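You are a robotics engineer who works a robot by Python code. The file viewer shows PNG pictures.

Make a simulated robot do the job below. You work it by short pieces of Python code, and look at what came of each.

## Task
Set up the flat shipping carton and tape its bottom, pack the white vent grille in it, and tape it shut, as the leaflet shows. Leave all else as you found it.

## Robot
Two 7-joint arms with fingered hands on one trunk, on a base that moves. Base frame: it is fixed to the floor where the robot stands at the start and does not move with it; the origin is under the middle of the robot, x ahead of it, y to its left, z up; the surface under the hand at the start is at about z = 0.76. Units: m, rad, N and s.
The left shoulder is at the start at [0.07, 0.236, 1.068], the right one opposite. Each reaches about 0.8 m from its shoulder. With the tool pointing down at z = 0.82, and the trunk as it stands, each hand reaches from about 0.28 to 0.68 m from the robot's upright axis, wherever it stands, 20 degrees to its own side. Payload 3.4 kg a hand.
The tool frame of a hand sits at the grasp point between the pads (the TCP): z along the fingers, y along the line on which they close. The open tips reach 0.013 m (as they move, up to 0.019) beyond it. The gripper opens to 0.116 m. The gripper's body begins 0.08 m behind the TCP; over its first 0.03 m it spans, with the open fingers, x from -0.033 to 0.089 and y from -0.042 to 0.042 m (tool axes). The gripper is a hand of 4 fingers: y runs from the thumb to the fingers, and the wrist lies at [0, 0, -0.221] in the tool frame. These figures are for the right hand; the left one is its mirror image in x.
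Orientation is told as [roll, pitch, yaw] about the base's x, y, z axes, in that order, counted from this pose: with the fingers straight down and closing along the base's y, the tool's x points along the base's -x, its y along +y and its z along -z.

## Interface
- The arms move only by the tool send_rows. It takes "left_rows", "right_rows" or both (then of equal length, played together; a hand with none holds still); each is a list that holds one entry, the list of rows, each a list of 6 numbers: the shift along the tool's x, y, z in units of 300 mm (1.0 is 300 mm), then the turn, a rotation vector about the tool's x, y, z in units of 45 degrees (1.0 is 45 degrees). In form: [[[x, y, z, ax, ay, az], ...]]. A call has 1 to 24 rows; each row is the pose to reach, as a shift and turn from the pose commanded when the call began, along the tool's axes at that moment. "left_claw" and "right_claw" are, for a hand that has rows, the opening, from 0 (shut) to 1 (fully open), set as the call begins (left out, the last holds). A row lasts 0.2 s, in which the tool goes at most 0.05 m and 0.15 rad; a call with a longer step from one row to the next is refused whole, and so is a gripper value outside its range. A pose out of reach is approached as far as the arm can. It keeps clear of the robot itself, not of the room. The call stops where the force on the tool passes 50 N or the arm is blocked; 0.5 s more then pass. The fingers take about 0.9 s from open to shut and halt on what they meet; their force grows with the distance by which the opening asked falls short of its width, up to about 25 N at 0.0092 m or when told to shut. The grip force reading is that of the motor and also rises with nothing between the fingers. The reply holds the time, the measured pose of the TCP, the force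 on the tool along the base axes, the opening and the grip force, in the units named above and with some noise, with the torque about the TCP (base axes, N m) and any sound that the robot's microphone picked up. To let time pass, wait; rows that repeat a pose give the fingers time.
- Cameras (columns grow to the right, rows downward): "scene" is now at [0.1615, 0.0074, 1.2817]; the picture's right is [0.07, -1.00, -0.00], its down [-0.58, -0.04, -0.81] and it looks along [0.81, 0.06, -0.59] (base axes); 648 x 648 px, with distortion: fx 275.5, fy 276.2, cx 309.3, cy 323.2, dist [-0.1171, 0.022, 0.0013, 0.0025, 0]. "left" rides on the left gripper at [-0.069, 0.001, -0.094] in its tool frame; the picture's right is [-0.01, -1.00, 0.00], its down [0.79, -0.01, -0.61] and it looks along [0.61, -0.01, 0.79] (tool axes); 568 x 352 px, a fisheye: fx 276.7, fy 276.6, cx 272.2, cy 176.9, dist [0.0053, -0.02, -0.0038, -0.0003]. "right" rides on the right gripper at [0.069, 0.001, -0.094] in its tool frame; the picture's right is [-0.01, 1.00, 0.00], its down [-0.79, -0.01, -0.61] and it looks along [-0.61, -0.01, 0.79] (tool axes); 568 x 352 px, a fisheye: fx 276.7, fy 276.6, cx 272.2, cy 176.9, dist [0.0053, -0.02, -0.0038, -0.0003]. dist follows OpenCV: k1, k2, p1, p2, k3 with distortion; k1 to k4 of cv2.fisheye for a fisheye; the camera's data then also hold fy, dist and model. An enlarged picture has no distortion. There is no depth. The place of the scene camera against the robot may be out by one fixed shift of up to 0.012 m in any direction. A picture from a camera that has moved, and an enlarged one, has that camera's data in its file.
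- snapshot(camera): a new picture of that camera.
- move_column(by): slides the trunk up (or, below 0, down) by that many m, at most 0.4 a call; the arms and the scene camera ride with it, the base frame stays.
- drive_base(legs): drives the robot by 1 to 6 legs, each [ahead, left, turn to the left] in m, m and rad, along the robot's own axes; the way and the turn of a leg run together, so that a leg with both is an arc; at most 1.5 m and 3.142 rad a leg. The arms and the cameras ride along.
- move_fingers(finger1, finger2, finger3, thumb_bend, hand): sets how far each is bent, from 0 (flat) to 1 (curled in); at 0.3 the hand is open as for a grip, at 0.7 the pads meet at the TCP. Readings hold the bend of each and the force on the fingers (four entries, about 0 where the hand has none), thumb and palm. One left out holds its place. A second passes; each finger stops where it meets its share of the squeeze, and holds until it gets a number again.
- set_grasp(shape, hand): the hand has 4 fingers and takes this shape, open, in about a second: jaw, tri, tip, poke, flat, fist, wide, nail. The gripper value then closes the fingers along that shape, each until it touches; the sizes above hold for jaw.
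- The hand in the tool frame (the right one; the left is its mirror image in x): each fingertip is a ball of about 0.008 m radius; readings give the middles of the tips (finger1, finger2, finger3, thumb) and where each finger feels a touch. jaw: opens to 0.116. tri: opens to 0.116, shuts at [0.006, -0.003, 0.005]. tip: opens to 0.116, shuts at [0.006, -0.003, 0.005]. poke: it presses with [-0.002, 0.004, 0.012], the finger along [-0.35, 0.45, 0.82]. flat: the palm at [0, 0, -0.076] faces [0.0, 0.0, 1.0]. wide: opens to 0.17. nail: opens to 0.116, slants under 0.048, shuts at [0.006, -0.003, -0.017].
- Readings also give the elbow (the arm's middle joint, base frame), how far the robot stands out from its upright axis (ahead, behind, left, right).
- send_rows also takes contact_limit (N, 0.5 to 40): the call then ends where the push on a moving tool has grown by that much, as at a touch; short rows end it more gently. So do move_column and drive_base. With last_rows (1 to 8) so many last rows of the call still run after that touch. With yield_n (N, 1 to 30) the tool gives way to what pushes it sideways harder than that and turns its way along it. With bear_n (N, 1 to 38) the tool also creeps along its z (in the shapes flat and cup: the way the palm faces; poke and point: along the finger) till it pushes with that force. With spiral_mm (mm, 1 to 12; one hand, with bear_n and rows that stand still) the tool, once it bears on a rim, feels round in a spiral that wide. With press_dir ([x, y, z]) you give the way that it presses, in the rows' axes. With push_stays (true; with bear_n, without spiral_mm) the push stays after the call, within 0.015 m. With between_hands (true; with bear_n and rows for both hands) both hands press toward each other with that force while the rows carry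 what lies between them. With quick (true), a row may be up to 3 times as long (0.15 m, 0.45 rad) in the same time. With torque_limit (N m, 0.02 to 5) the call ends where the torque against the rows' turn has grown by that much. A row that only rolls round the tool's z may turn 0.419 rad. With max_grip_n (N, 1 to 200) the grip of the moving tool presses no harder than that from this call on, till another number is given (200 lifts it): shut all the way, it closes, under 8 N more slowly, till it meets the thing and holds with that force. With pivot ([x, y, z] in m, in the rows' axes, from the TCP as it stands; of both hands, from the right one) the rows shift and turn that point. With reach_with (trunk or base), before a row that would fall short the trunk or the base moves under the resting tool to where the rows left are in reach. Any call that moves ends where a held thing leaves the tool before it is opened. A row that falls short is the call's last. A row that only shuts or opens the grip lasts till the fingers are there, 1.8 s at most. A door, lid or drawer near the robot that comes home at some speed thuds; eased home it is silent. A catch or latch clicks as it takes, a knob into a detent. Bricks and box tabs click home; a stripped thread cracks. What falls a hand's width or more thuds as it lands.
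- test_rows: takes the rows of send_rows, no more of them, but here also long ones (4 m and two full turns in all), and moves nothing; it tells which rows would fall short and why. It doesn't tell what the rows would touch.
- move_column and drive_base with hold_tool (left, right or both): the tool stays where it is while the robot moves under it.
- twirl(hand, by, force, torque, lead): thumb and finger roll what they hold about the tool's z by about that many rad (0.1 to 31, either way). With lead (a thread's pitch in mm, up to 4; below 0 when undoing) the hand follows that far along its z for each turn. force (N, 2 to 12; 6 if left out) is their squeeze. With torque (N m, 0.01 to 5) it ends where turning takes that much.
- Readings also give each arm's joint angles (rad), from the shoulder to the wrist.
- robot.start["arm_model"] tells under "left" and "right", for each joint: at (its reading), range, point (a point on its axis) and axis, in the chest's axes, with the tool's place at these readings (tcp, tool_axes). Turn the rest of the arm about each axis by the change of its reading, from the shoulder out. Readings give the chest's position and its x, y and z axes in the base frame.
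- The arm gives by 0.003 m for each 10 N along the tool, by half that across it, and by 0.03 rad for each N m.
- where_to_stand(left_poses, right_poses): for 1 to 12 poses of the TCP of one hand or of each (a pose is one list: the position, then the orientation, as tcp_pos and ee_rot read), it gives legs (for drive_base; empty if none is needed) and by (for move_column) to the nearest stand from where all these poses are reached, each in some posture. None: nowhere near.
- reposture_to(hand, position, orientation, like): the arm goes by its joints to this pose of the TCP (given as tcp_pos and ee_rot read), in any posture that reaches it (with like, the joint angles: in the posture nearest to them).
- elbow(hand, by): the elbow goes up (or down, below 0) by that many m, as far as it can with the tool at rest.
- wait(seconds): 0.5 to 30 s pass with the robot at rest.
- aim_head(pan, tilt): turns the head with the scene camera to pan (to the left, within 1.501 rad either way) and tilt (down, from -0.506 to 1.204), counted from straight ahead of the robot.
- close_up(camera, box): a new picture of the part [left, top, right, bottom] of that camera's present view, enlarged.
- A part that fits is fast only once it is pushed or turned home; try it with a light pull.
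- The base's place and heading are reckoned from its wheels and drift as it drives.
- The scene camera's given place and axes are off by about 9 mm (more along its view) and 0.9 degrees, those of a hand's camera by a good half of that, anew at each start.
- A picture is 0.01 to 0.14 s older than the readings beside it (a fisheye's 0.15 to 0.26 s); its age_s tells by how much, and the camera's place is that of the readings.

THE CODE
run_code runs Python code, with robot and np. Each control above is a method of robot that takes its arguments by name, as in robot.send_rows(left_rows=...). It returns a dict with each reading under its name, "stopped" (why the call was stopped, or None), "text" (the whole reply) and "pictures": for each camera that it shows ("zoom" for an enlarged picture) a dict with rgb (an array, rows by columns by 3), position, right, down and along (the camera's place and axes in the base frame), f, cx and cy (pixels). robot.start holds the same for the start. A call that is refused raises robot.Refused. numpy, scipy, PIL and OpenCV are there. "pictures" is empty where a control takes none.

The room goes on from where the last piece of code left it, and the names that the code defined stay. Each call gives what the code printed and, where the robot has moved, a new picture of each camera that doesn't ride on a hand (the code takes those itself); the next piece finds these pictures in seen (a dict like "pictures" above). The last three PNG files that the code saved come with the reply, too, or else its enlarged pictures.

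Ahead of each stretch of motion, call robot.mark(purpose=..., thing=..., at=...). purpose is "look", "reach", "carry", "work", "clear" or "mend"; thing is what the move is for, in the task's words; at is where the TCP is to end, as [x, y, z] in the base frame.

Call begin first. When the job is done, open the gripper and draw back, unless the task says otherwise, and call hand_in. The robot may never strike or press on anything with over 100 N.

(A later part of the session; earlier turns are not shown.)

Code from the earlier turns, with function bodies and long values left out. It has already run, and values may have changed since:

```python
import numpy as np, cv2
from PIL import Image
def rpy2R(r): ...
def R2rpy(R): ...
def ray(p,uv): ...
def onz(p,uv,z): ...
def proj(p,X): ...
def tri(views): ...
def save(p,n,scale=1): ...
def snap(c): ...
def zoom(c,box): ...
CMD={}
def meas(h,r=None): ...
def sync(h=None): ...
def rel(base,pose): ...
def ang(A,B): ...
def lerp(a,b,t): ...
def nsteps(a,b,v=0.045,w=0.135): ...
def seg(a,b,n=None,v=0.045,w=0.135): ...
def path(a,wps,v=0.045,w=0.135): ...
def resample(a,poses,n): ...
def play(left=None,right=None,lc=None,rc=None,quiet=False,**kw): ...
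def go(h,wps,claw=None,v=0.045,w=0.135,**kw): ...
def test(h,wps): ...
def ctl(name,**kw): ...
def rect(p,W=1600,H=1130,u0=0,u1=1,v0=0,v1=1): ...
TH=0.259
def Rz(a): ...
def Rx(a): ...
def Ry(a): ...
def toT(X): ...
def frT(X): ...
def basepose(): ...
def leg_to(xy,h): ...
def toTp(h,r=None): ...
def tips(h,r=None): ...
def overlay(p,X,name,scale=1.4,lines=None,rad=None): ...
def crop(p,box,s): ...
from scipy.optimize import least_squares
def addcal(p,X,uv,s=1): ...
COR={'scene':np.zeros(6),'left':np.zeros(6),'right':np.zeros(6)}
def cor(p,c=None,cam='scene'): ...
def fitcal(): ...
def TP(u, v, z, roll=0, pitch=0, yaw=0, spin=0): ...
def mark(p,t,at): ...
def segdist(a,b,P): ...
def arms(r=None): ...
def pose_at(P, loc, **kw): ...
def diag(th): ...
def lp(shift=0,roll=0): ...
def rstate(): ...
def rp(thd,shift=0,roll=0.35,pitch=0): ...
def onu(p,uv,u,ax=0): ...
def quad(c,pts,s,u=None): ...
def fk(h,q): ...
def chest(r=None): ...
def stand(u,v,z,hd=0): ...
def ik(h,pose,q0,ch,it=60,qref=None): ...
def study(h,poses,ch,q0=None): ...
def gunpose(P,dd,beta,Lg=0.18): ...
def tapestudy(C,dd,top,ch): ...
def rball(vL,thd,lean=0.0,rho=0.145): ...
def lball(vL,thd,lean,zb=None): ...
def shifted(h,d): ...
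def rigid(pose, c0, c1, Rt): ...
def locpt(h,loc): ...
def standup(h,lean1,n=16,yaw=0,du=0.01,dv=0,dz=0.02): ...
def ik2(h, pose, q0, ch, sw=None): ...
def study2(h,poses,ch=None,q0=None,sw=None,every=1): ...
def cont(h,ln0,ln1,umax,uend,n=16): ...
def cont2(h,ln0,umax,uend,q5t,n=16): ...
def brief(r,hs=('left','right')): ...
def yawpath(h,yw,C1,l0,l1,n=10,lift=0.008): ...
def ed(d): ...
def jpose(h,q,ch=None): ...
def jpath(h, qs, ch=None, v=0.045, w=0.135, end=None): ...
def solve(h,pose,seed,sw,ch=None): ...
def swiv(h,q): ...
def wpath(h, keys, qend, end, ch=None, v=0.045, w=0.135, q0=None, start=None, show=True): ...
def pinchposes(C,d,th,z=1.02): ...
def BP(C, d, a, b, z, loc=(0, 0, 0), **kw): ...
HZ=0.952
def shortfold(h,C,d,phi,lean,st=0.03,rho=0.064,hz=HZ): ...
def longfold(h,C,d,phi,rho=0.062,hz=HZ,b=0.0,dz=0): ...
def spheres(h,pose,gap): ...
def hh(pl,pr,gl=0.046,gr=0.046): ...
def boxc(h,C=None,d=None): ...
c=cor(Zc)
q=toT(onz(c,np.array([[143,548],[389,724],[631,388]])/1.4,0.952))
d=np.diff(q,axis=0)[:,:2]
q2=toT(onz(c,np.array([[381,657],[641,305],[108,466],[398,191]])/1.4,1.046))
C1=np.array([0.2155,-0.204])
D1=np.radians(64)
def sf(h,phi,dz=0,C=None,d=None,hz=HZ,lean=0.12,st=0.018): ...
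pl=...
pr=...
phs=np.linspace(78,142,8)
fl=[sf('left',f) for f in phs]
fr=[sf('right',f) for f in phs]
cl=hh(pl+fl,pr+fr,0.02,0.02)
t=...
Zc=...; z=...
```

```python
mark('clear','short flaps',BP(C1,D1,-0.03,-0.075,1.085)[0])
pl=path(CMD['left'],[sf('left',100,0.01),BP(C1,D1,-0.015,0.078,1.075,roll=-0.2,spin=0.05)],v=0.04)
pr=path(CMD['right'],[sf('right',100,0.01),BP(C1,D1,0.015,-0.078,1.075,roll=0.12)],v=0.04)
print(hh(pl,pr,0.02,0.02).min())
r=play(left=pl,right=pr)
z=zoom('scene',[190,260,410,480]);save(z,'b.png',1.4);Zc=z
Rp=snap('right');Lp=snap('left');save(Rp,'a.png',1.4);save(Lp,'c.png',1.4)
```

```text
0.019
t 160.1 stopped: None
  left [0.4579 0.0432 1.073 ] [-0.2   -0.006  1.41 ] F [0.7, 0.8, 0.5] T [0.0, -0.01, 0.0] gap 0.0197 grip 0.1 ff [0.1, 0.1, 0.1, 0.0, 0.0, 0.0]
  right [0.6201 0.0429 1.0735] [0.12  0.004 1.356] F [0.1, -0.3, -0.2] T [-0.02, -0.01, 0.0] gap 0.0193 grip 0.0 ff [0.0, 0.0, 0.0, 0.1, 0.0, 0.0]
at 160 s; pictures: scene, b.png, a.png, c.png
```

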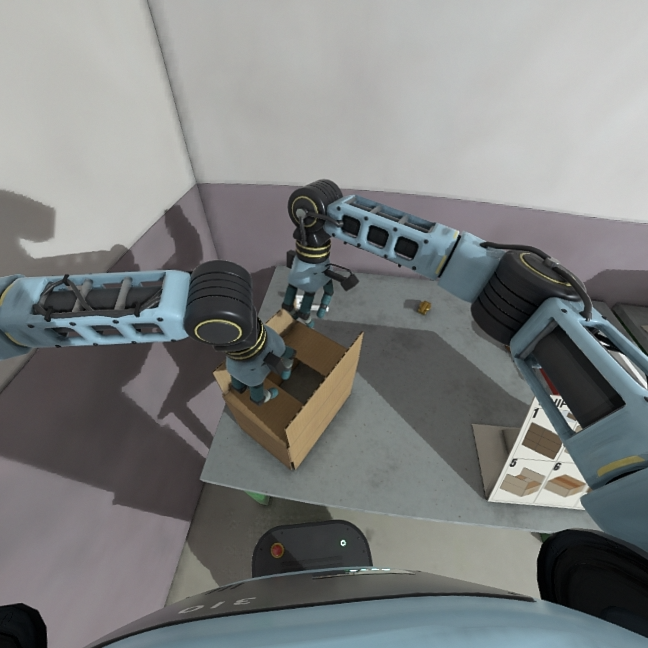

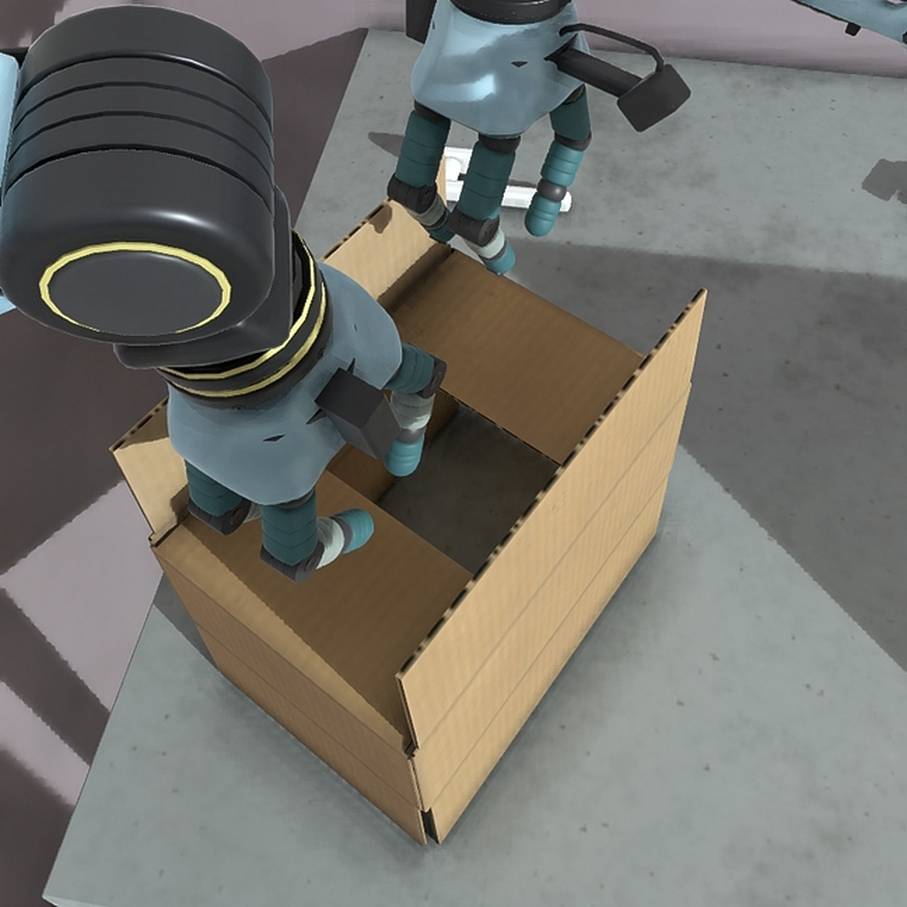

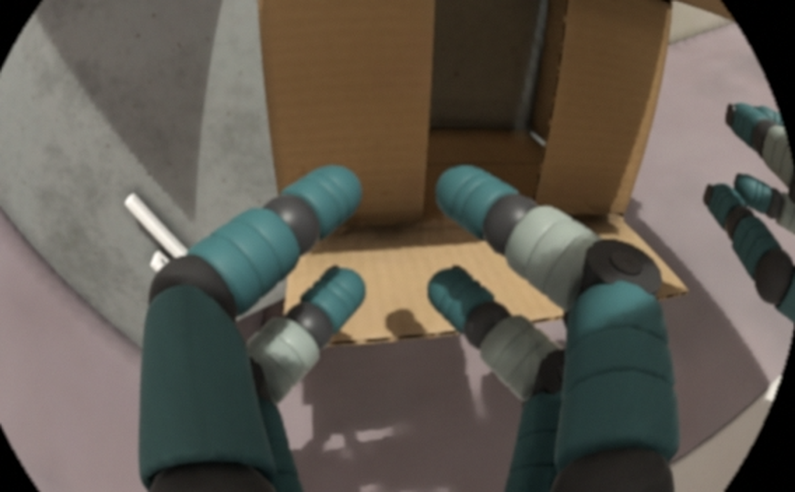

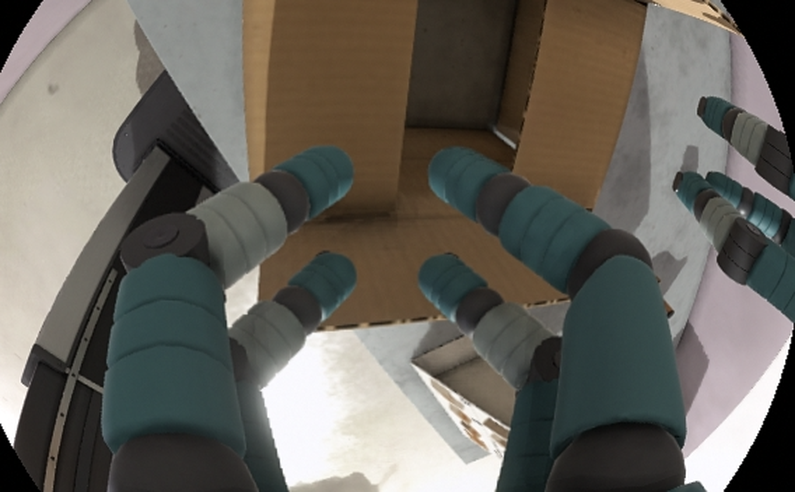

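```python
c=cor(Zc)
def boxfit(c,pts,s,z):
    q=toT(onz(c,np.array(pts)/s,z));d=np.diff(q,axis=0)[:,:2]
    print(q,np.linalg.norm(d,axis=1),np.degrees(np.arctan2(d[:,1],d[:,0])),(q[0]+q[2])/2);return q
q=boxfit(c,[[149,541],[414,753],[692,382]],1.4,0.952)
def toB(X,C=None,d=None):
    C=C1 if C is None else C;e,t=ed(D1 if d is None else d);p=np.atleast_2d(X)-[C[0],C[1],0];return np.c_[p@e,p@t,p[:,2]]
for z_ in (0.94,0.952,0.965): print(z_,toB(toT(onz(c,np.array([[440,391],[560,465],[330,470],[471,576]])/1.4,z_)))[:,1])
C1=(q[0]+q[2])[:2]/2;D1=np.radians(61.5)
pl=path(CMD['left'],[BP(C1,D1,0.06,0.06,1.082,roll=-0.35,spin=0.25),longfold('left',C1,D1,-16,dz=0.065),longfold('left',C1,D1,-12)],v=0.04)
pr=path(CMD['right'],[BP(C1,D1,-0.06,-0.07,1.082,pitch=-0.1),longfold('right',C1,D1,-16,dz=0.06),longfold('right',C1,D1,-12)],v=0.04)
phs=np.linspace(0,88,11)
fl=[longfold('left',C1,D1,f) for f in phs];fr=[longfold('right',C1,D1,f) for f in phs]
n=max(len(pl),len(pr));pl=resample(CMD['left'],pl,n);pr=resample(CMD['right'],pr,n)
cl=hh(pl+fl,pr+fr,0.005,0.046);print(cl)
t=robot.test_rows(left_rows=[[rel(CMD['left'],q) for q in pl+fl]],right_rows=[[rel(CMD['right'],q) for q in pr+fr]]);print(t['text'])
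```

```text
[[ 0.1445 -0.0596  0.952 ]
 [ 0.0592 -0.2226  0.952 ]
 [ 0.289  -0.3463  0.952 ]] [0.184 0.261] [-117.6419  -28.3017] [ 0.2167 -0.203   0.952 ]
0.94 [-0.0447 -0.0426  0.0347  0.0413]
0.952 [-0.0386 -0.0366  0.039   0.0455]
0.965 [-0.0321 -0.0301  0.0437  0.05  ]
[0.049 0.044 0.044 0.058 0.075 0.096 0.115 0.132 0.144 0.16  0.177 0.196 0.194 0.192 0.191 0.189 0.176 0.164 0.154 0.145 0.136 0.126 0.117 0.108 0.099 0.091
 0.083 0.075 0.068 0.061 0.055 0.049 0.044 0.039 0.036 0.033 0.03  0.028]
every row is in reach
left fingertips at the last pose, as now bent (base frame): [[0.537, 0.11, 0.966], [0.539, 0.072, 0.964], [0.57, 0.073, 0.982], [0.569, 0.111, 0.983]]
right fingertips at the last pose, as now bent (base frame): [[0.508, -0.01, 0.95], [0.516, 0.023, 0.967], [0.551, 0.015, 0.966], [0.543, -0.019, 0.95]]
at 160 s; pictures: scene
```

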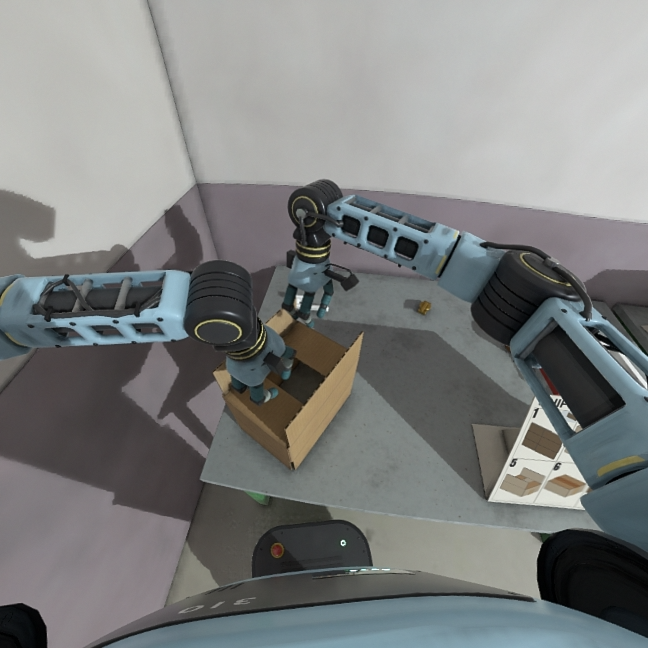

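```python
def longfold(h,C,d,phi,rho=0.062,hz=HZ,b=0.0,dz=0):
    s=1 if h=='left' else -1;f=np.radians(phi);k=np.clip(phi/90,0,1)
    a=s*(0.0895-(rho*np.sin(f)-0.011*np.cos(f)));z=hz+0.002+rho*np.cos(f)+0.0125*np.sin(f)+dz
    if h=='left': return BP(C,d,a,b+0.015*k**3,z,[0.019,0.010,0.005],roll=-0.45,spin=0.35,pitch=-0.2*k)
    return BP(C,d,a,b-0.035*k**3,z,[-0.019,0,0.004],pitch=-0.25*(1-k**2))
fl=[longfold('left',C1,D1,f) for f in phs];fr=[longfold('right',C1,D1,f) for f in phs]
cl=hh(pl+fl,pr+fr,0.005,0.046);print(cl)
if cl.min()>0.008:
    mark('reach','long flaps',pr[-1][0])
    r=play(left=pl,right=pr,lc=0.04,rc=0.4)
    if not r['stopped']:
        mark('work','long flaps',fr[-1][0])
        r=play(left=fl,right=fr,contact_limit=16);arms()
    z=zoom('scene',[190,260,410,480]);save(z,'b.png',1.3);Zc=z
    save(snap('right'),'a.png',1.3)
```

```text
[0.049 0.044 0.044 0.058 0.075 0.096 0.115 0.132 0.144 0.16  0.177 0.196 0.194 0.192 0.191 0.189 0.176 0.164 0.153 0.143 0.132 0.121 0.11  0.099 0.089 0.079
 0.07  0.06  0.053 0.045 0.04  0.036 0.03  0.025 0.023 0.021 0.023 0.025]
t 162.4 stopped: None
  left [0.5717 0.1765 1.0189] [-0.427  0.137  1.63 ] F [-0.5, 0.0, -0.4] T [0.0, 0.02, 0.01] gap 0.0037 grip 0.1 ff [0.1, 0.0, 0.0, 0.1, 0.1, 0.1]
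  right [ 0.5077 -0.0824  1.0105] [-0.001 -0.245  1.312] F [-0.3, 0.1, -0.1] T [0.01, 0.01, 0.02] gap 0.0459 grip 0.1 ff [0.1, 0.0, 0.0, 0.0, 0.0, 0.1]
t 167.7 stopped: None
  left [0.538  0.0936 0.9807] [-0.494 -0.051  1.635] F [2.1, -0.4, 4.5] T [-0.1, 0.0, 0.05] gap 0.0038 grip 0.1 ff [0.0, 3.9, 0.0, 0.0, 0.1, 0.1]
  right [ 0.5588 -0.007   0.9732] [ 0.003 -0.008  1.318] F [-2.1, -1.2, 5.5] T [0.1, -0.1, 0.03] gap 0.0465 grip 0.1 ff [0.0, 1.7, 4.1, 0.0, 0.0, 0.1]
  | left_touch: [-, [0.0234, 0.0127, 0.0141], -, -]
  | right_touch: [-, [-0.0228, 0.0348, 0.0137], [-0.0235, -0.036, 0.0139], -]
  left tcp [ 0.2281 -0.1564  0.9807] wrist [ 0.1234 -0.1459  1.175 ] elbow [-0.0204  0.1093  1.2587] leaflet d 0.523 q [1.396, 0.576, -1.81, 1.937, 0.82, -1.11, -2.011]
  right tcp [ 0.2225 -0.259   0.9732] wrist [ 0.2222 -0.2609  1.1942] elbow [ 0.1555 -0.5573  1.229 ] leaflet d 0.234 q [1.25, 0.457, -1.531, 1.651, -1.869, 1.482, 1.96]
at 168 s; pictures: scene, b.png, a.png
```

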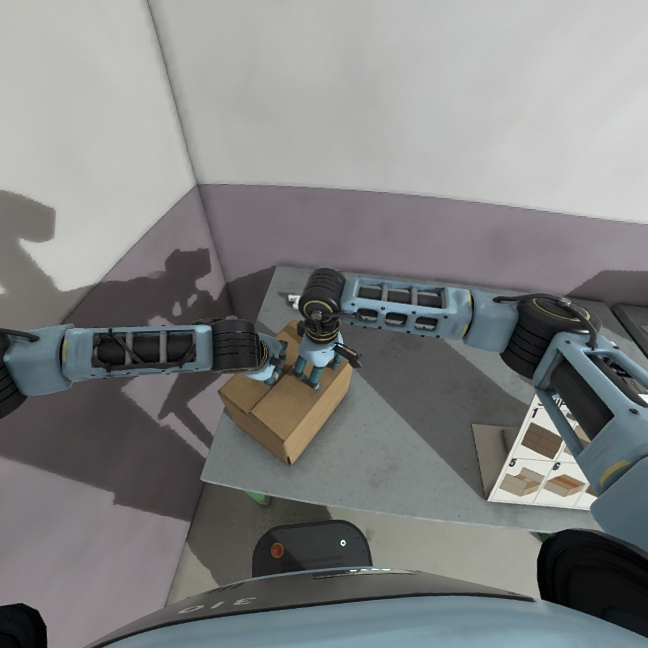

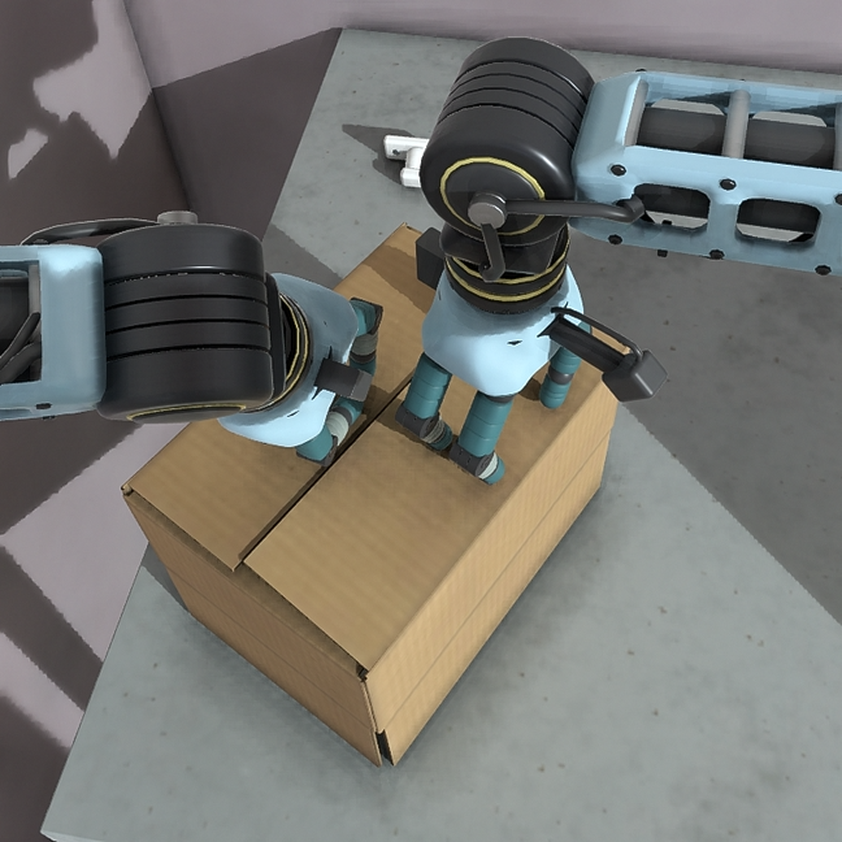

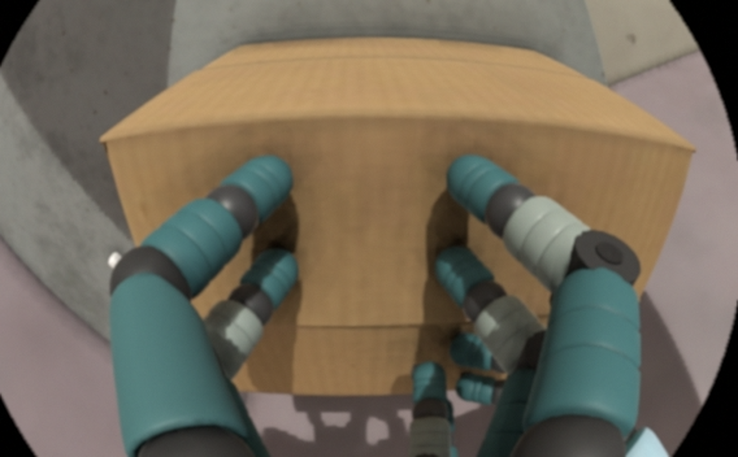

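```python
gl=BP(C1,D1,0.03,0.11,1.13,roll=-0.4,spin=np.pi/2)
gr=TP(0.33,-0.55,1.14,spin=0.1)
mark('clear','long flaps',gr[0])
pl=path(CMD['left'],[longfold('left',C1,D1,60,dz=0.02),BP(C1,D1,0.05,0.06,1.08,roll=-0.42,spin=0.7,pitch=-0.05),gl])
pr=path(CMD['right'],[longfold('right',C1,D1,60,dz=0.02),BP(C1,D1,-0.08,-0.07,1.09,spin=-0.25),gr])
print(hh(pl,pr,0.005,0.046).min());study2('left',pl,every=4);study2('right',pr,every=4)
r=play(left=pl,right=pr);arms()
z=zoom('scene',[190,260,410,480]);save(z,'b.png',1.2);Zc=z
```

```text
0.025
l 3 tcp [ 0.206 -0.136  1.061] err 0.000 sw 1.62 q [ 1.54  0.75 -1.69  2.07  1.17 -1.15 -1.91] el [-0.05  0.15  1.3 ] wr [ 0.12 -0.11  1.26] dL 0.542
l 7 tcp [ 0.165 -0.128  1.101] err 0.000 sw 1.62 q [ 1.63  0.88 -1.64  2.23  1.32 -1.21 -1.42] el [-0.08  0.16  1.32] wr [ 0.08 -0.09  1.3 ] dL 0.554
l 11 tcp [ 0.134 -0.124  1.13 ] err 0.000 sw 1.62 q [ 1.69  0.97 -1.6   2.33  1.43 -1.25 -0.92] el [-0.1   0.18  1.33] wr [ 0.06 -0.08  1.33] dL 0.564
r 3 tcp [ 0.226 -0.292  1.066] err 0.000 sw 1.41 q [ 1.37  0.61 -1.42  1.83 -1.74  1.61  2.12] el [ 0.16 -0.6   1.27] wr [ 0.22 -0.3   1.29] dL 0.251
r 7 tcp [ 0.285 -0.428  1.115] err 0.000 sw 1.41 q [ 1.42  0.94 -1.3   1.8  -1.63  1.73  2.2 ] el [ 0.12 -0.68  1.29] wr [ 0.29 -0.43  1.34] dL 0.267
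r 10 tcp [ 0.33 -0.55  1.14] err 0.000 sw 1.41 q [ 1.47  1.15 -1.29  1.62 -1.6   1.76  2.19] el [ 0.09 -0.72  1.3 ] wr [ 0.33 -0.55  1.36] dL 0.221
t 170.8 stopped: None
  left [0.4408 0.0991 1.1297] [-0.018  0.401  2.882] F [-0.2, 0.7, -0.2] T [-0.02, -0.01, 0.0] gap 0.0037 grip 0.0 ff [0.0, 0.1, 0.0, 0.0, 0.1, 0.0]
  right [ 0.7351 -0.2649  1.1419] [-0.006  0.004  0.343] F [0.0, 0.7, 0.3] T [-0.01, -0.02, 0.01] gap 0.0456 grip 0.1 ff [0.0, 0.0, 0.1, 0.0, 0.1, 0.0]
  left tcp [ 0.1356 -0.1262  1.1297] wrist [ 0.0587 -0.0869  1.3331] elbow [-0.0983  0.1759  1.3102] leaflet d 0.562 q [1.518, 0.958, -1.449, 2.347, 1.353, -1.332, -0.927]
  right tcp [ 0.3268 -0.5535  1.1419] wrist [ 0.3276 -0.5521  1.3629] elbow [ 0.0819 -0.7298  1.306 ] leaflet d 0.218 q [1.436, 1.169, -1.258, 1.66, -1.609, 1.768, 2.215]
at 171 s; pictures: scene, b.png
```

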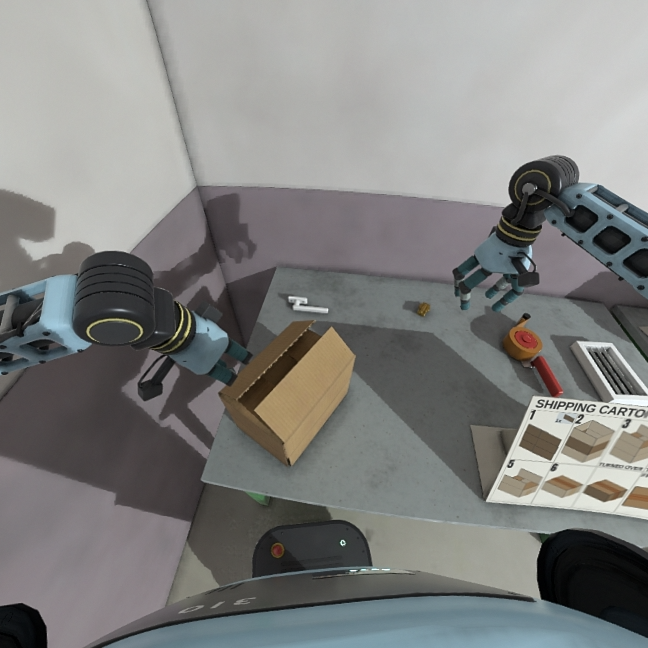

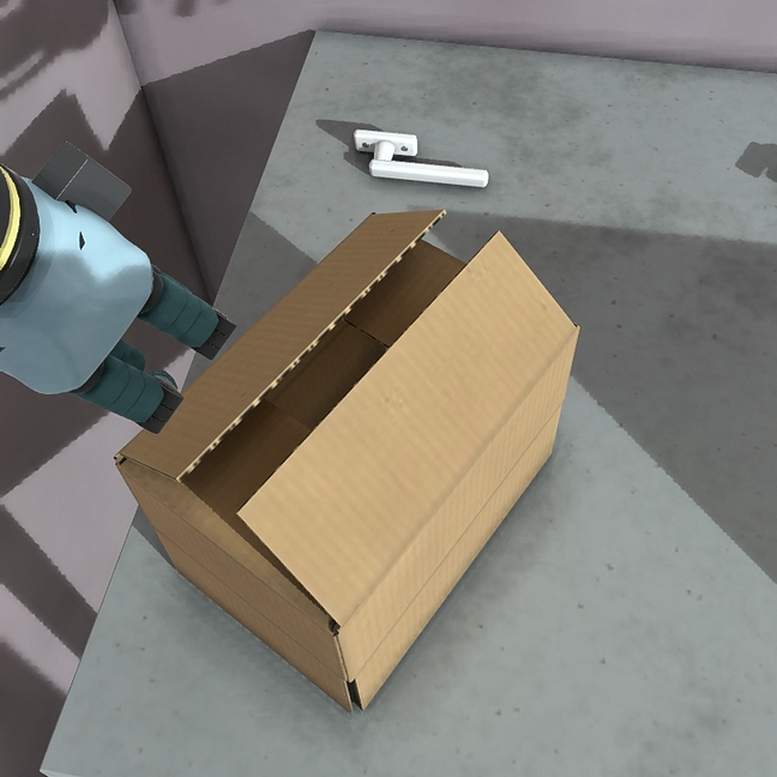

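```python
G0=zoom('scene',[490,300,600,410]);save(G0,'a.png',1.4)
G0b=zoom('scene',[550,320,648,418])
b0_=basepose();STAND_BOX=b0_.copy()
tgt=frT([-0.17,-0.64,0]);leg=leg_to(tgt,b0_[2]);print(leg)
mark('reach','tape gun',frT([0.39,-0.88,1.14]))
r=ctl('drive_base',legs=[leg]);sync();brief(r);arms();print(toT([*basepose()[:2],0]),basepose()[2]-TH)
r=ctl('aim_head',pan=-0.55,tilt=0.85)
```

```text
[-0.01847223255564734, -0.3302065001953477, 0.0]
t 173.6 stopped: None
  left [ 0.5886 -0.2044  1.1298] [-0.018  0.401  2.883] F [0.4, 0.3, 0.3] T [-0.01, 0.03, 0.0] gap 0.0037 grip 0.1 ff [0.0, 0.1, 0.0, 0.0, 0.0, 0.1]
  right [ 0.8832 -0.5666  1.1402] [-0.002  0.001  0.347] F [-0.2, 0.2, -1.0] T [0.01, 0.0, 0.01] gap 0.0456 grip 0.0 ff [0.0, 0.1, 0.0, 0.0, 0.0, 0.0]
  left tcp [ 0.2007 -0.4575  1.1298] wrist [ 0.1238 -0.4182  1.3332] elbow [-0.0339 -0.1537  1.3117] leaflet d 0.242 q [1.518, 0.96, -1.449, 2.347, 1.353, -1.332, -0.929]
  right tcp [ 0.3927 -0.883   1.1402] wrist [ 0.3929 -0.8826  1.3612] elbow [ 0.1484 -1.0587  1.3065] leaflet d 0.234 q [1.435, 1.173, -1.258, 1.662, -1.611, 1.763, 2.213]
[-0.1681 -0.6442  0.    ] 0.252
at 175 s; pictures: scene, a.png
```

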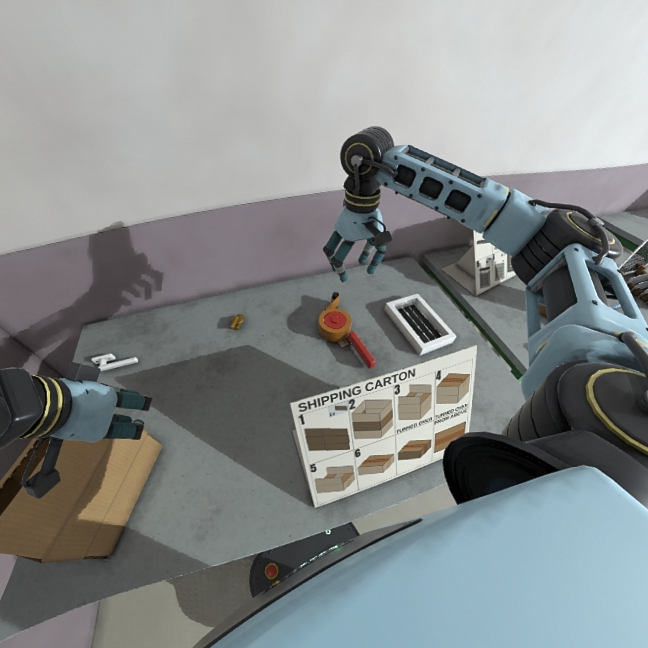

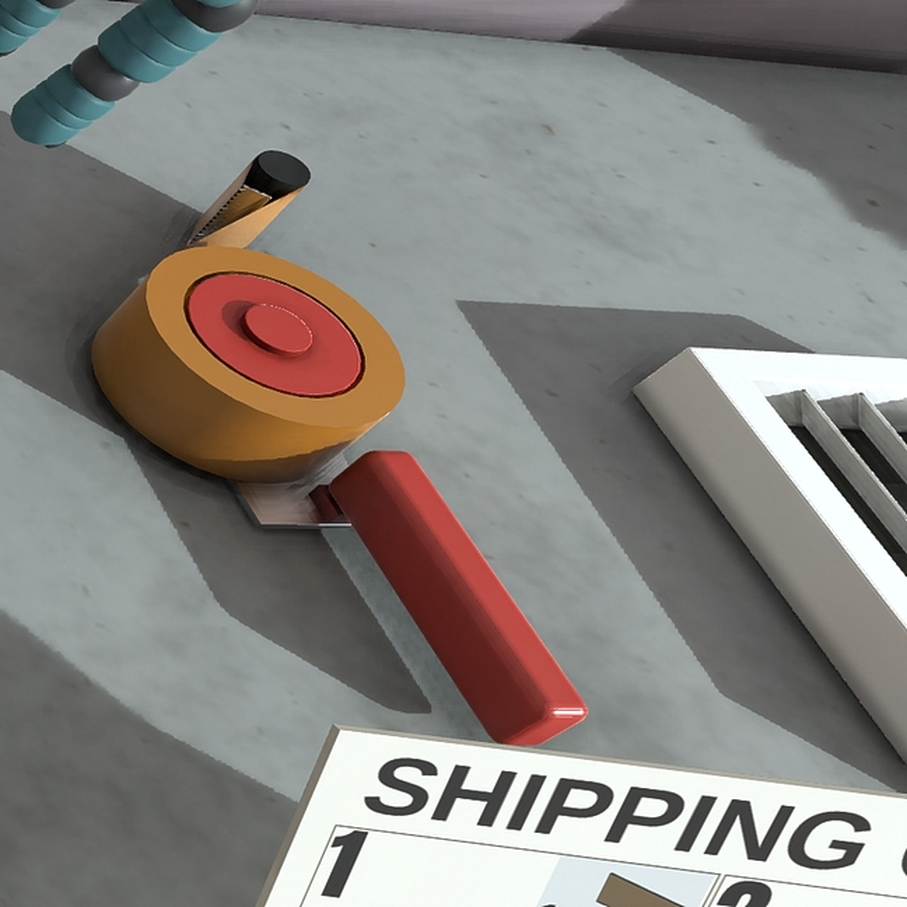

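```python
G1=zoom('scene',[298,283,388,373]);save(G1,'a.png',1.5)
G2=zoom('scene',[378,280,463,365]);save(G2,'b.png',1.2)
Rp=snap('right');save(Rp,'c.png',1.6)
```

```text
at 175 s; pictures: a.png, b.png, c.png
```

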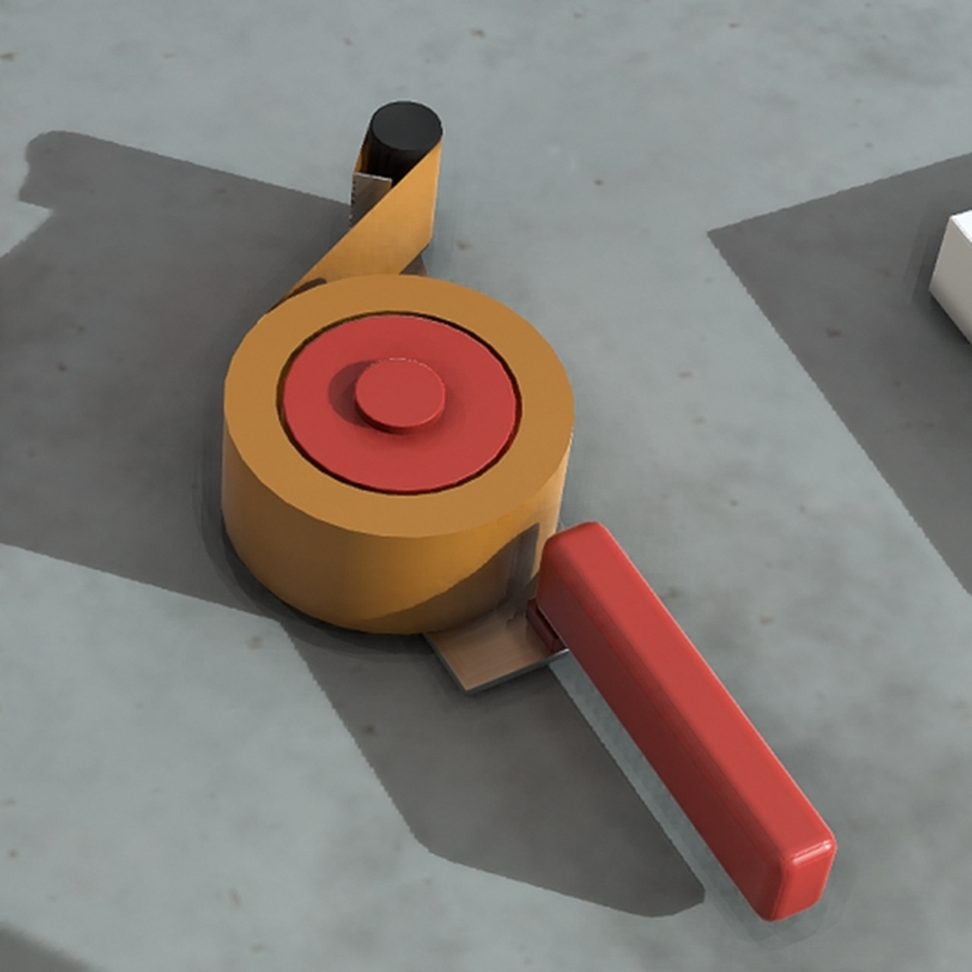

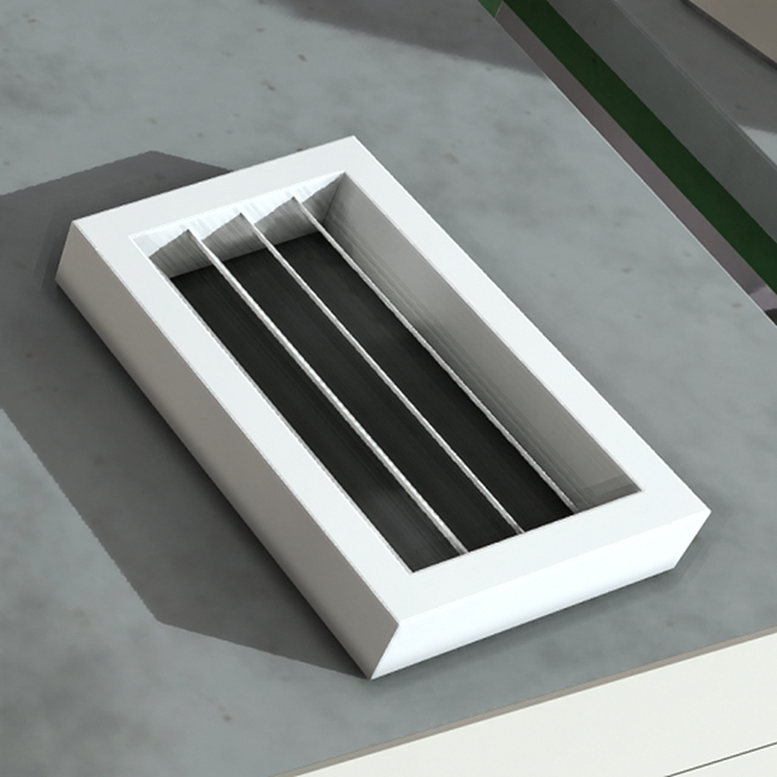

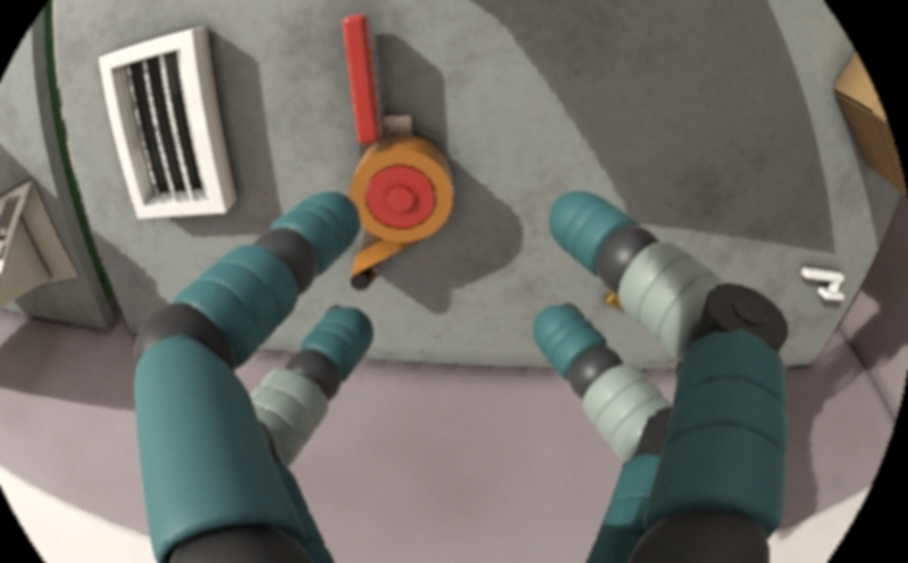

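```python
a,b=cor(G1),cor(G0)
for n,p1,p0,ph in [('roller',[406,129],[279,172],[361,281]),('hub',[400,392],[279,329],[401,200]),('hfront',[574,535],[388,453],[370,140]),('hrear',[806,850],[568,712],[355,19]),('plate',[468,690],[261,526],[410,116]),('blade tip',[354,174],[246,186],None),('blade root',[391,178],[271,198],None)]:
    X,e=tri([(a,np.array(p1)/1.5),(b,np.array(p0)/1.4)]);s=f"{n} s-s {toT(X)} {e}"
    if ph: X,e=tri([(a,np.array(p1)/1.5),(Rp,np.array(ph)/1.6)]);s+=f" s-h {toT(X)} {e}"
    print(s)
def topdown(p,z,u0,u1,v0,v1,res=0.0004):
    U,V=np.meshgrid(np.arange(u1,u0,-res),np.arange(v1,v0,-res),indexing='ij')
    X=frT(np.c_[U.ravel(),V.ravel(),np.full(U.size,z)]);uv=proj(p,X).astype(np.float32).reshape(*U.shape,2)
    return cv2.remap(p['rgb'],uv[...,0],uv[...,1],cv2.INTER_CUBIC)
Image.fromarray(topdown(a,0.816,0.28,0.66,-1.04,-0.80)).save('a.png')
print('plate',toT(onz(a,np.array([[468,690],[568,651]])/1.5,0.763)))
print('grille bottom',toT(onz(cor(G2),np.array([[56,283],[373,679],[675,565]])/1.2,0.76)),'top',toT(onz(cor(G2),np.array([[75,220],[399,622],[711,512],[354,135]])/1.2,0.797)))
```

```text
roller s-s [ 0.6458 -0.9634  0.8067] [0.0014, 0.0014] s-h [ 0.6276 -0.9512  0.8325] [0.0042, 0.0042]
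hub s-s [ 0.5305 -0.9173  0.813 ] [0.0009, 0.0009] s-h [ 0.5252 -0.9101  0.8261] [0.0045, 0.0045]
hfront s-s [ 0.4747 -0.9536  0.7961] [0.0, 0.0] s-h [ 0.469  -0.9456  0.8082] [0.0041, 0.0041]
hrear s-s [ 0.3486 -0.9707  0.7978] [0.0012, 0.0012] s-h [ 0.3474 -0.964   0.8054] [0.0037, 0.0037]
plate s-s [ 0.4555 -0.9153  0.7557] [0.0008, 0.0008] s-h [ 0.453  -0.9086  0.7662] [0.0044, 0.0044]
blade tip s-s [ 0.6259 -0.9369  0.8128] [0.0007, 0.0007]
blade root s-s [ 0.6221 -0.9489  0.8102] [0.0012, 0.0012]
plate [[ 0.4518 -0.9128  0.763 ]
 [ 0.4563 -0.9477  0.763 ]]
grille bottom [[ 0.5617 -1.1263  0.76  ]
 [ 0.3444 -1.1442  0.76  ]
 [ 0.3555 -1.283   0.76  ]] top [[ 0.5624 -1.1272  0.797 ]
 [ 0.3446 -1.1423  0.797 ]
 [ 0.3534 -1.2799  0.797 ]
 [ 0.5724 -1.2646  0.797 ]]
at 175 s; pictures: a.png
```

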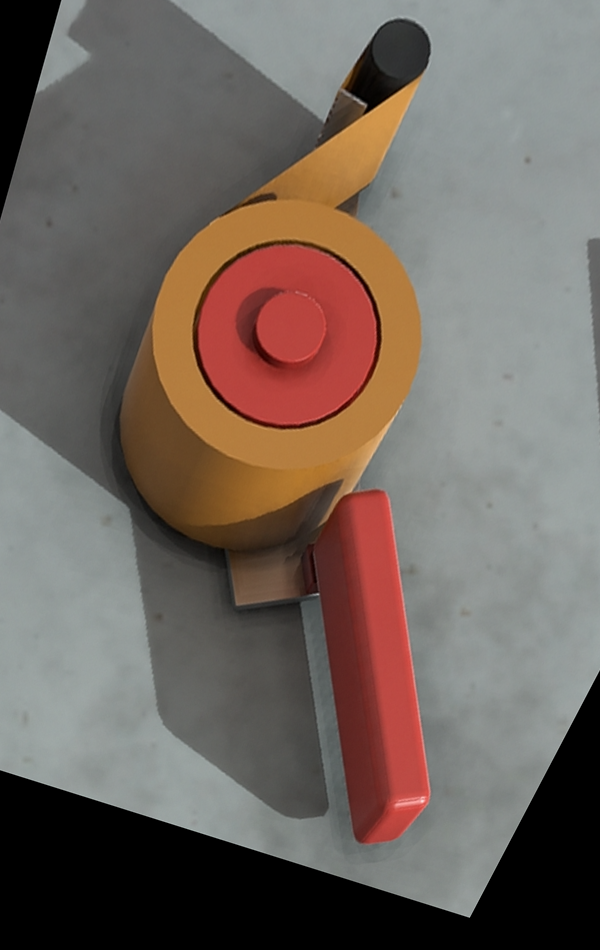

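```python
b0_=basepose();leg=leg_to(frT([-0.125,-0.665,0]),b0_[2])
r=ctl('drive_base',legs=[leg]);sync();print(toT([*basepose()[:2],0]),basepose()[2]-TH)
STAND_GUN=basepose()
g=TP(0.44,-0.954,0.87,spin=0.135)
study2('right',[g,TP(0.44,-0.954,0.79,spin=0.135)])
mark('reach','tape gun',TP(0.44,-0.954,0.79)[0])
r=go('right',[g],claw=0.42);arms()
Rp=snap('right');save(Rp,'c.png',1.6)
G3=zoom('scene',[290,290,410,410]);overlay(cor(G3),tips('right'),'a.png',1.4,rad=0.008)
```

```text
[-0.1236 -0.6704  0.    ] 0.252
r 0 tcp [ 0.44  -0.954  0.87 ] err 0.000 sw 1.41 q [ 0.66  0.98 -0.94  1.28 -1.97  1.28  1.89] el [ 0.17 -1.06  1.19] wr [ 0.44 -0.95  1.09] dL 0.145
r 1 tcp [ 0.44  -0.954  0.79 ] err 0.000 sw 1.41 q [ 0.65  0.8  -1.01  0.96 -1.99  1.1   1.77] el [ 0.18 -1.02  1.16] wr [ 0.44 -0.95  1.01] dL 0.109
t 179.3 stopped: None
  right [ 0.9479 -0.6203  0.868 ] [-0.002  0.004  0.391] F [0.4, 0.2, 0.4] T [-0.01, 0.01, 0.0] gap 0.0473 grip 0.0 ff [0.0, 0.0, 0.1, 0.1, 0.0, 0.1]
  left tcp [ 0.242  -0.4773  1.1294] wrist [ 0.1654 -0.4379  1.3329] elbow [ 0.0054 -0.1743  1.3086] leaflet d 0.230 q [1.52, 0.96, -1.447, 2.347, 1.356, -1.333, -0.93]
  right tcp [ 0.4415 -0.9515  0.868 ] wrist [ 0.4423 -0.951   1.089 ] elbow [ 0.1928 -1.0607  1.2305] leaflet d 0.177 q [0.997, 1.056, -1.471, 1.299, -1.744, 1.112, 1.96]
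at 179 s; pictures: scene, c.png, a.png
```

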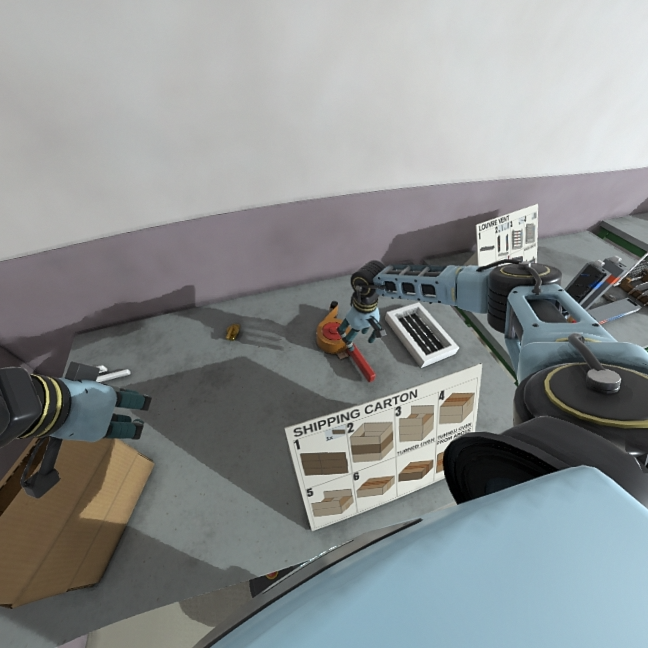

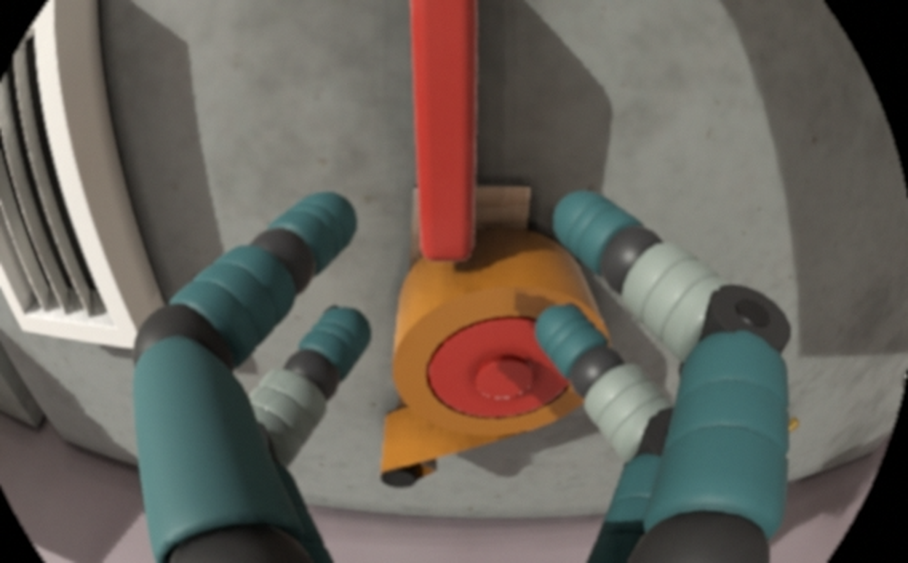

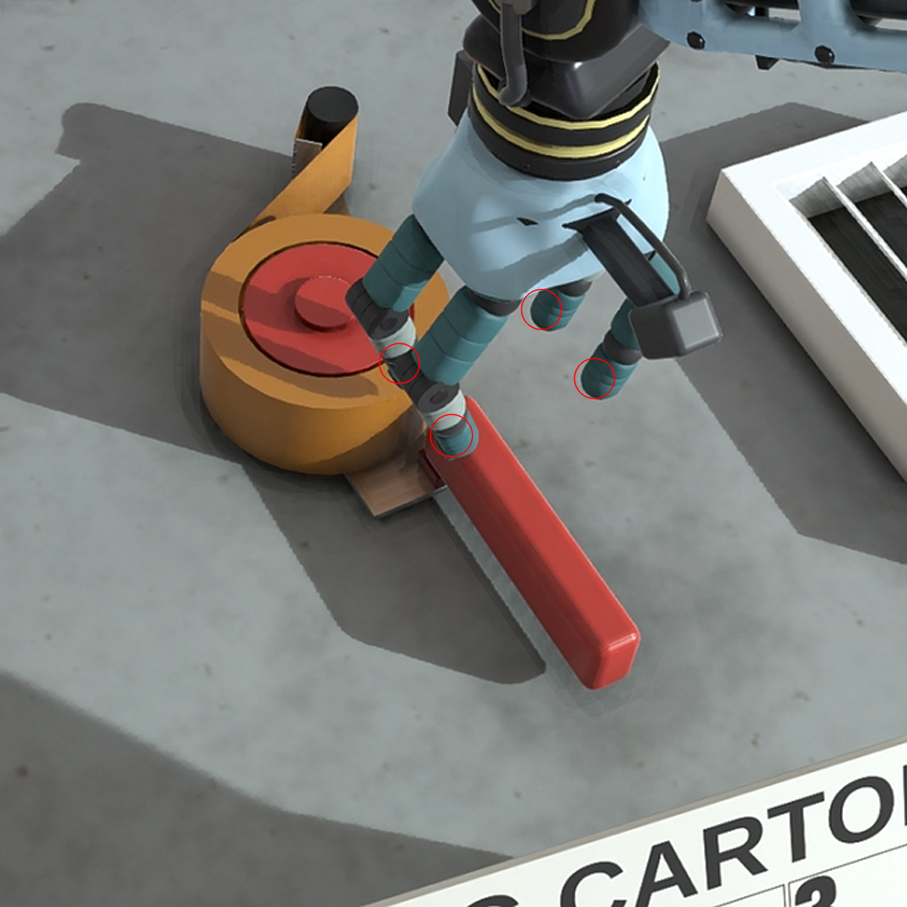

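```python
T=tips('right');print(proj(Rp,T)*1.6)
obs=np.array([[585,221],[563,331],[342,334],[325,222]])/1.6
def fithand(p,T,obs):
    def res(c): return np.r_[((proj(cor(p,c),T)-obs)/1.0).ravel(),c[:3]/0.004,c[3:]/0.006]
    s=least_squares(res,np.zeros(6),x_scale=0.005);print(s.x,np.round(s.fun[:8],1));return s.x
COR['right']=fithand(Rp,T,obs)
h=cor(Rp,cam='right')
def totool(X,hd='right'):
    p,R=meas(hd);return (np.atleast_2d(X)-p)@R
print('hand cam',toT(onz(h,np.array([[446,260],[444,2],[420,255],[473,255]])/1.6,0.805)),toT(onz(h,np.array([[400,478],[506,381]])/1.6,0.817)))
g3=cor(G3)
print('scene',toT(onz(g3,np.array([[617,643]])/1.4,0.805)),toT(onz(g3,np.array([[331,106],[324,302]])/1.4,0.817)))
for n,p1,ph in [('roller',[331,106],[400,478]),('hub',[324,300],[506,381]),('plate',[375,516],[529,187])]:
    X,e=tri([(g3,np.array(p1)/1.4),(h,np.array(ph)/1.6)]);print(n,toT(X),e)
```

```text
[[560.3301 207.5742]
 [544.3619 318.3527]
 [336.028  319.6309]
 [314.4345 208.7878]]
[-0.0043 -0.0042  0.0061 -0.0017  0.0013 -0.0009] [-0.9 -0.6 -0.4  1.3  2.1  0.5 -0.7 -1.1]
hand cam [[ 0.4735 -0.9482  0.805 ]
 [ 0.3744 -0.9622  0.805 ]
 [ 0.4723 -0.959   0.805 ]
 [ 0.4696 -0.9376  0.805 ]] [[ 0.6385 -0.9552  0.817 ]
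 [ 0.5316 -0.9108  0.817 ]]
scene [[ 0.3453 -0.9667  0.805 ]] [[ 0.6384 -0.9588  0.817 ]
 [ 0.5284 -0.9144  0.817 ]]
roller [ 0.6346 -0.9563  0.82  ] [0.0013, 0.0013]
hub [ 0.5253 -0.9129  0.8225] [0.0, 0.0]
plate [ 0.4514 -0.9112  0.7663] [0.0015, 0.0015]
at 179 s; pictures: none, as the robot has not moved
```

```python
GRASP=TP(0.4415,-0.953,0.791,spin=0.138)
r=go('right',[GRASP],v=0.02,claw=0.36)
if not r['stopped']:
    r=play(right=[GRASP,GRASP],rc=0,max_grip_n=200)
    print(r['right_fingertips'])
GRASPm=meas('right')
Rp=snap('right');save(Rp,'c.png',1.6);RG0=Rp
G3=zoom('scene',[290,290,410,410]);save(G3,'a.png',1.3)
```

```text
t 180.6 stopped: None
  right [ 0.9492 -0.6198  0.7894] [-0.001  0.001  0.401] F [0.3, -0.7, -0.1] T [-0.01, 0.03, 0.03] gap 0.0421 grip 0.1 ff [0.1, 0.0, 0.1, 0.1, 0.0, 0.0]
t 182.2 stopped: None
  right [ 0.9492 -0.6199  0.7892] [-0.003  0.001  0.4  ] F [-0.6, -0.2, 0.1] T [0.04, -0.01, -0.05] gap 0.0205 grip 24.8 ff [17.4, 18.5, 18.9, 0.1, 17.0, 0.0]
  | left_mean force: [0.02, -0.04, -0.09]
  | right_mean force: [-0.22, -0.03, -0.12]
  | right_touch: [[0.0194, 0.0111, 0.0044], [-0.0195, 0.0093, 0.0037], [-0.0194, -0.0121, 0.0053], [0.0185, -0.0117, 0.0028]]
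[[0.0187, 0.0143, 0.0038], [-0.0192, 0.0143, 0.0043], [-0.0188, -0.0169, 0.0052], [0.0188, -0.0153, 0.0027]]
at 182 s; pictures: scene, c.png, a.png
```

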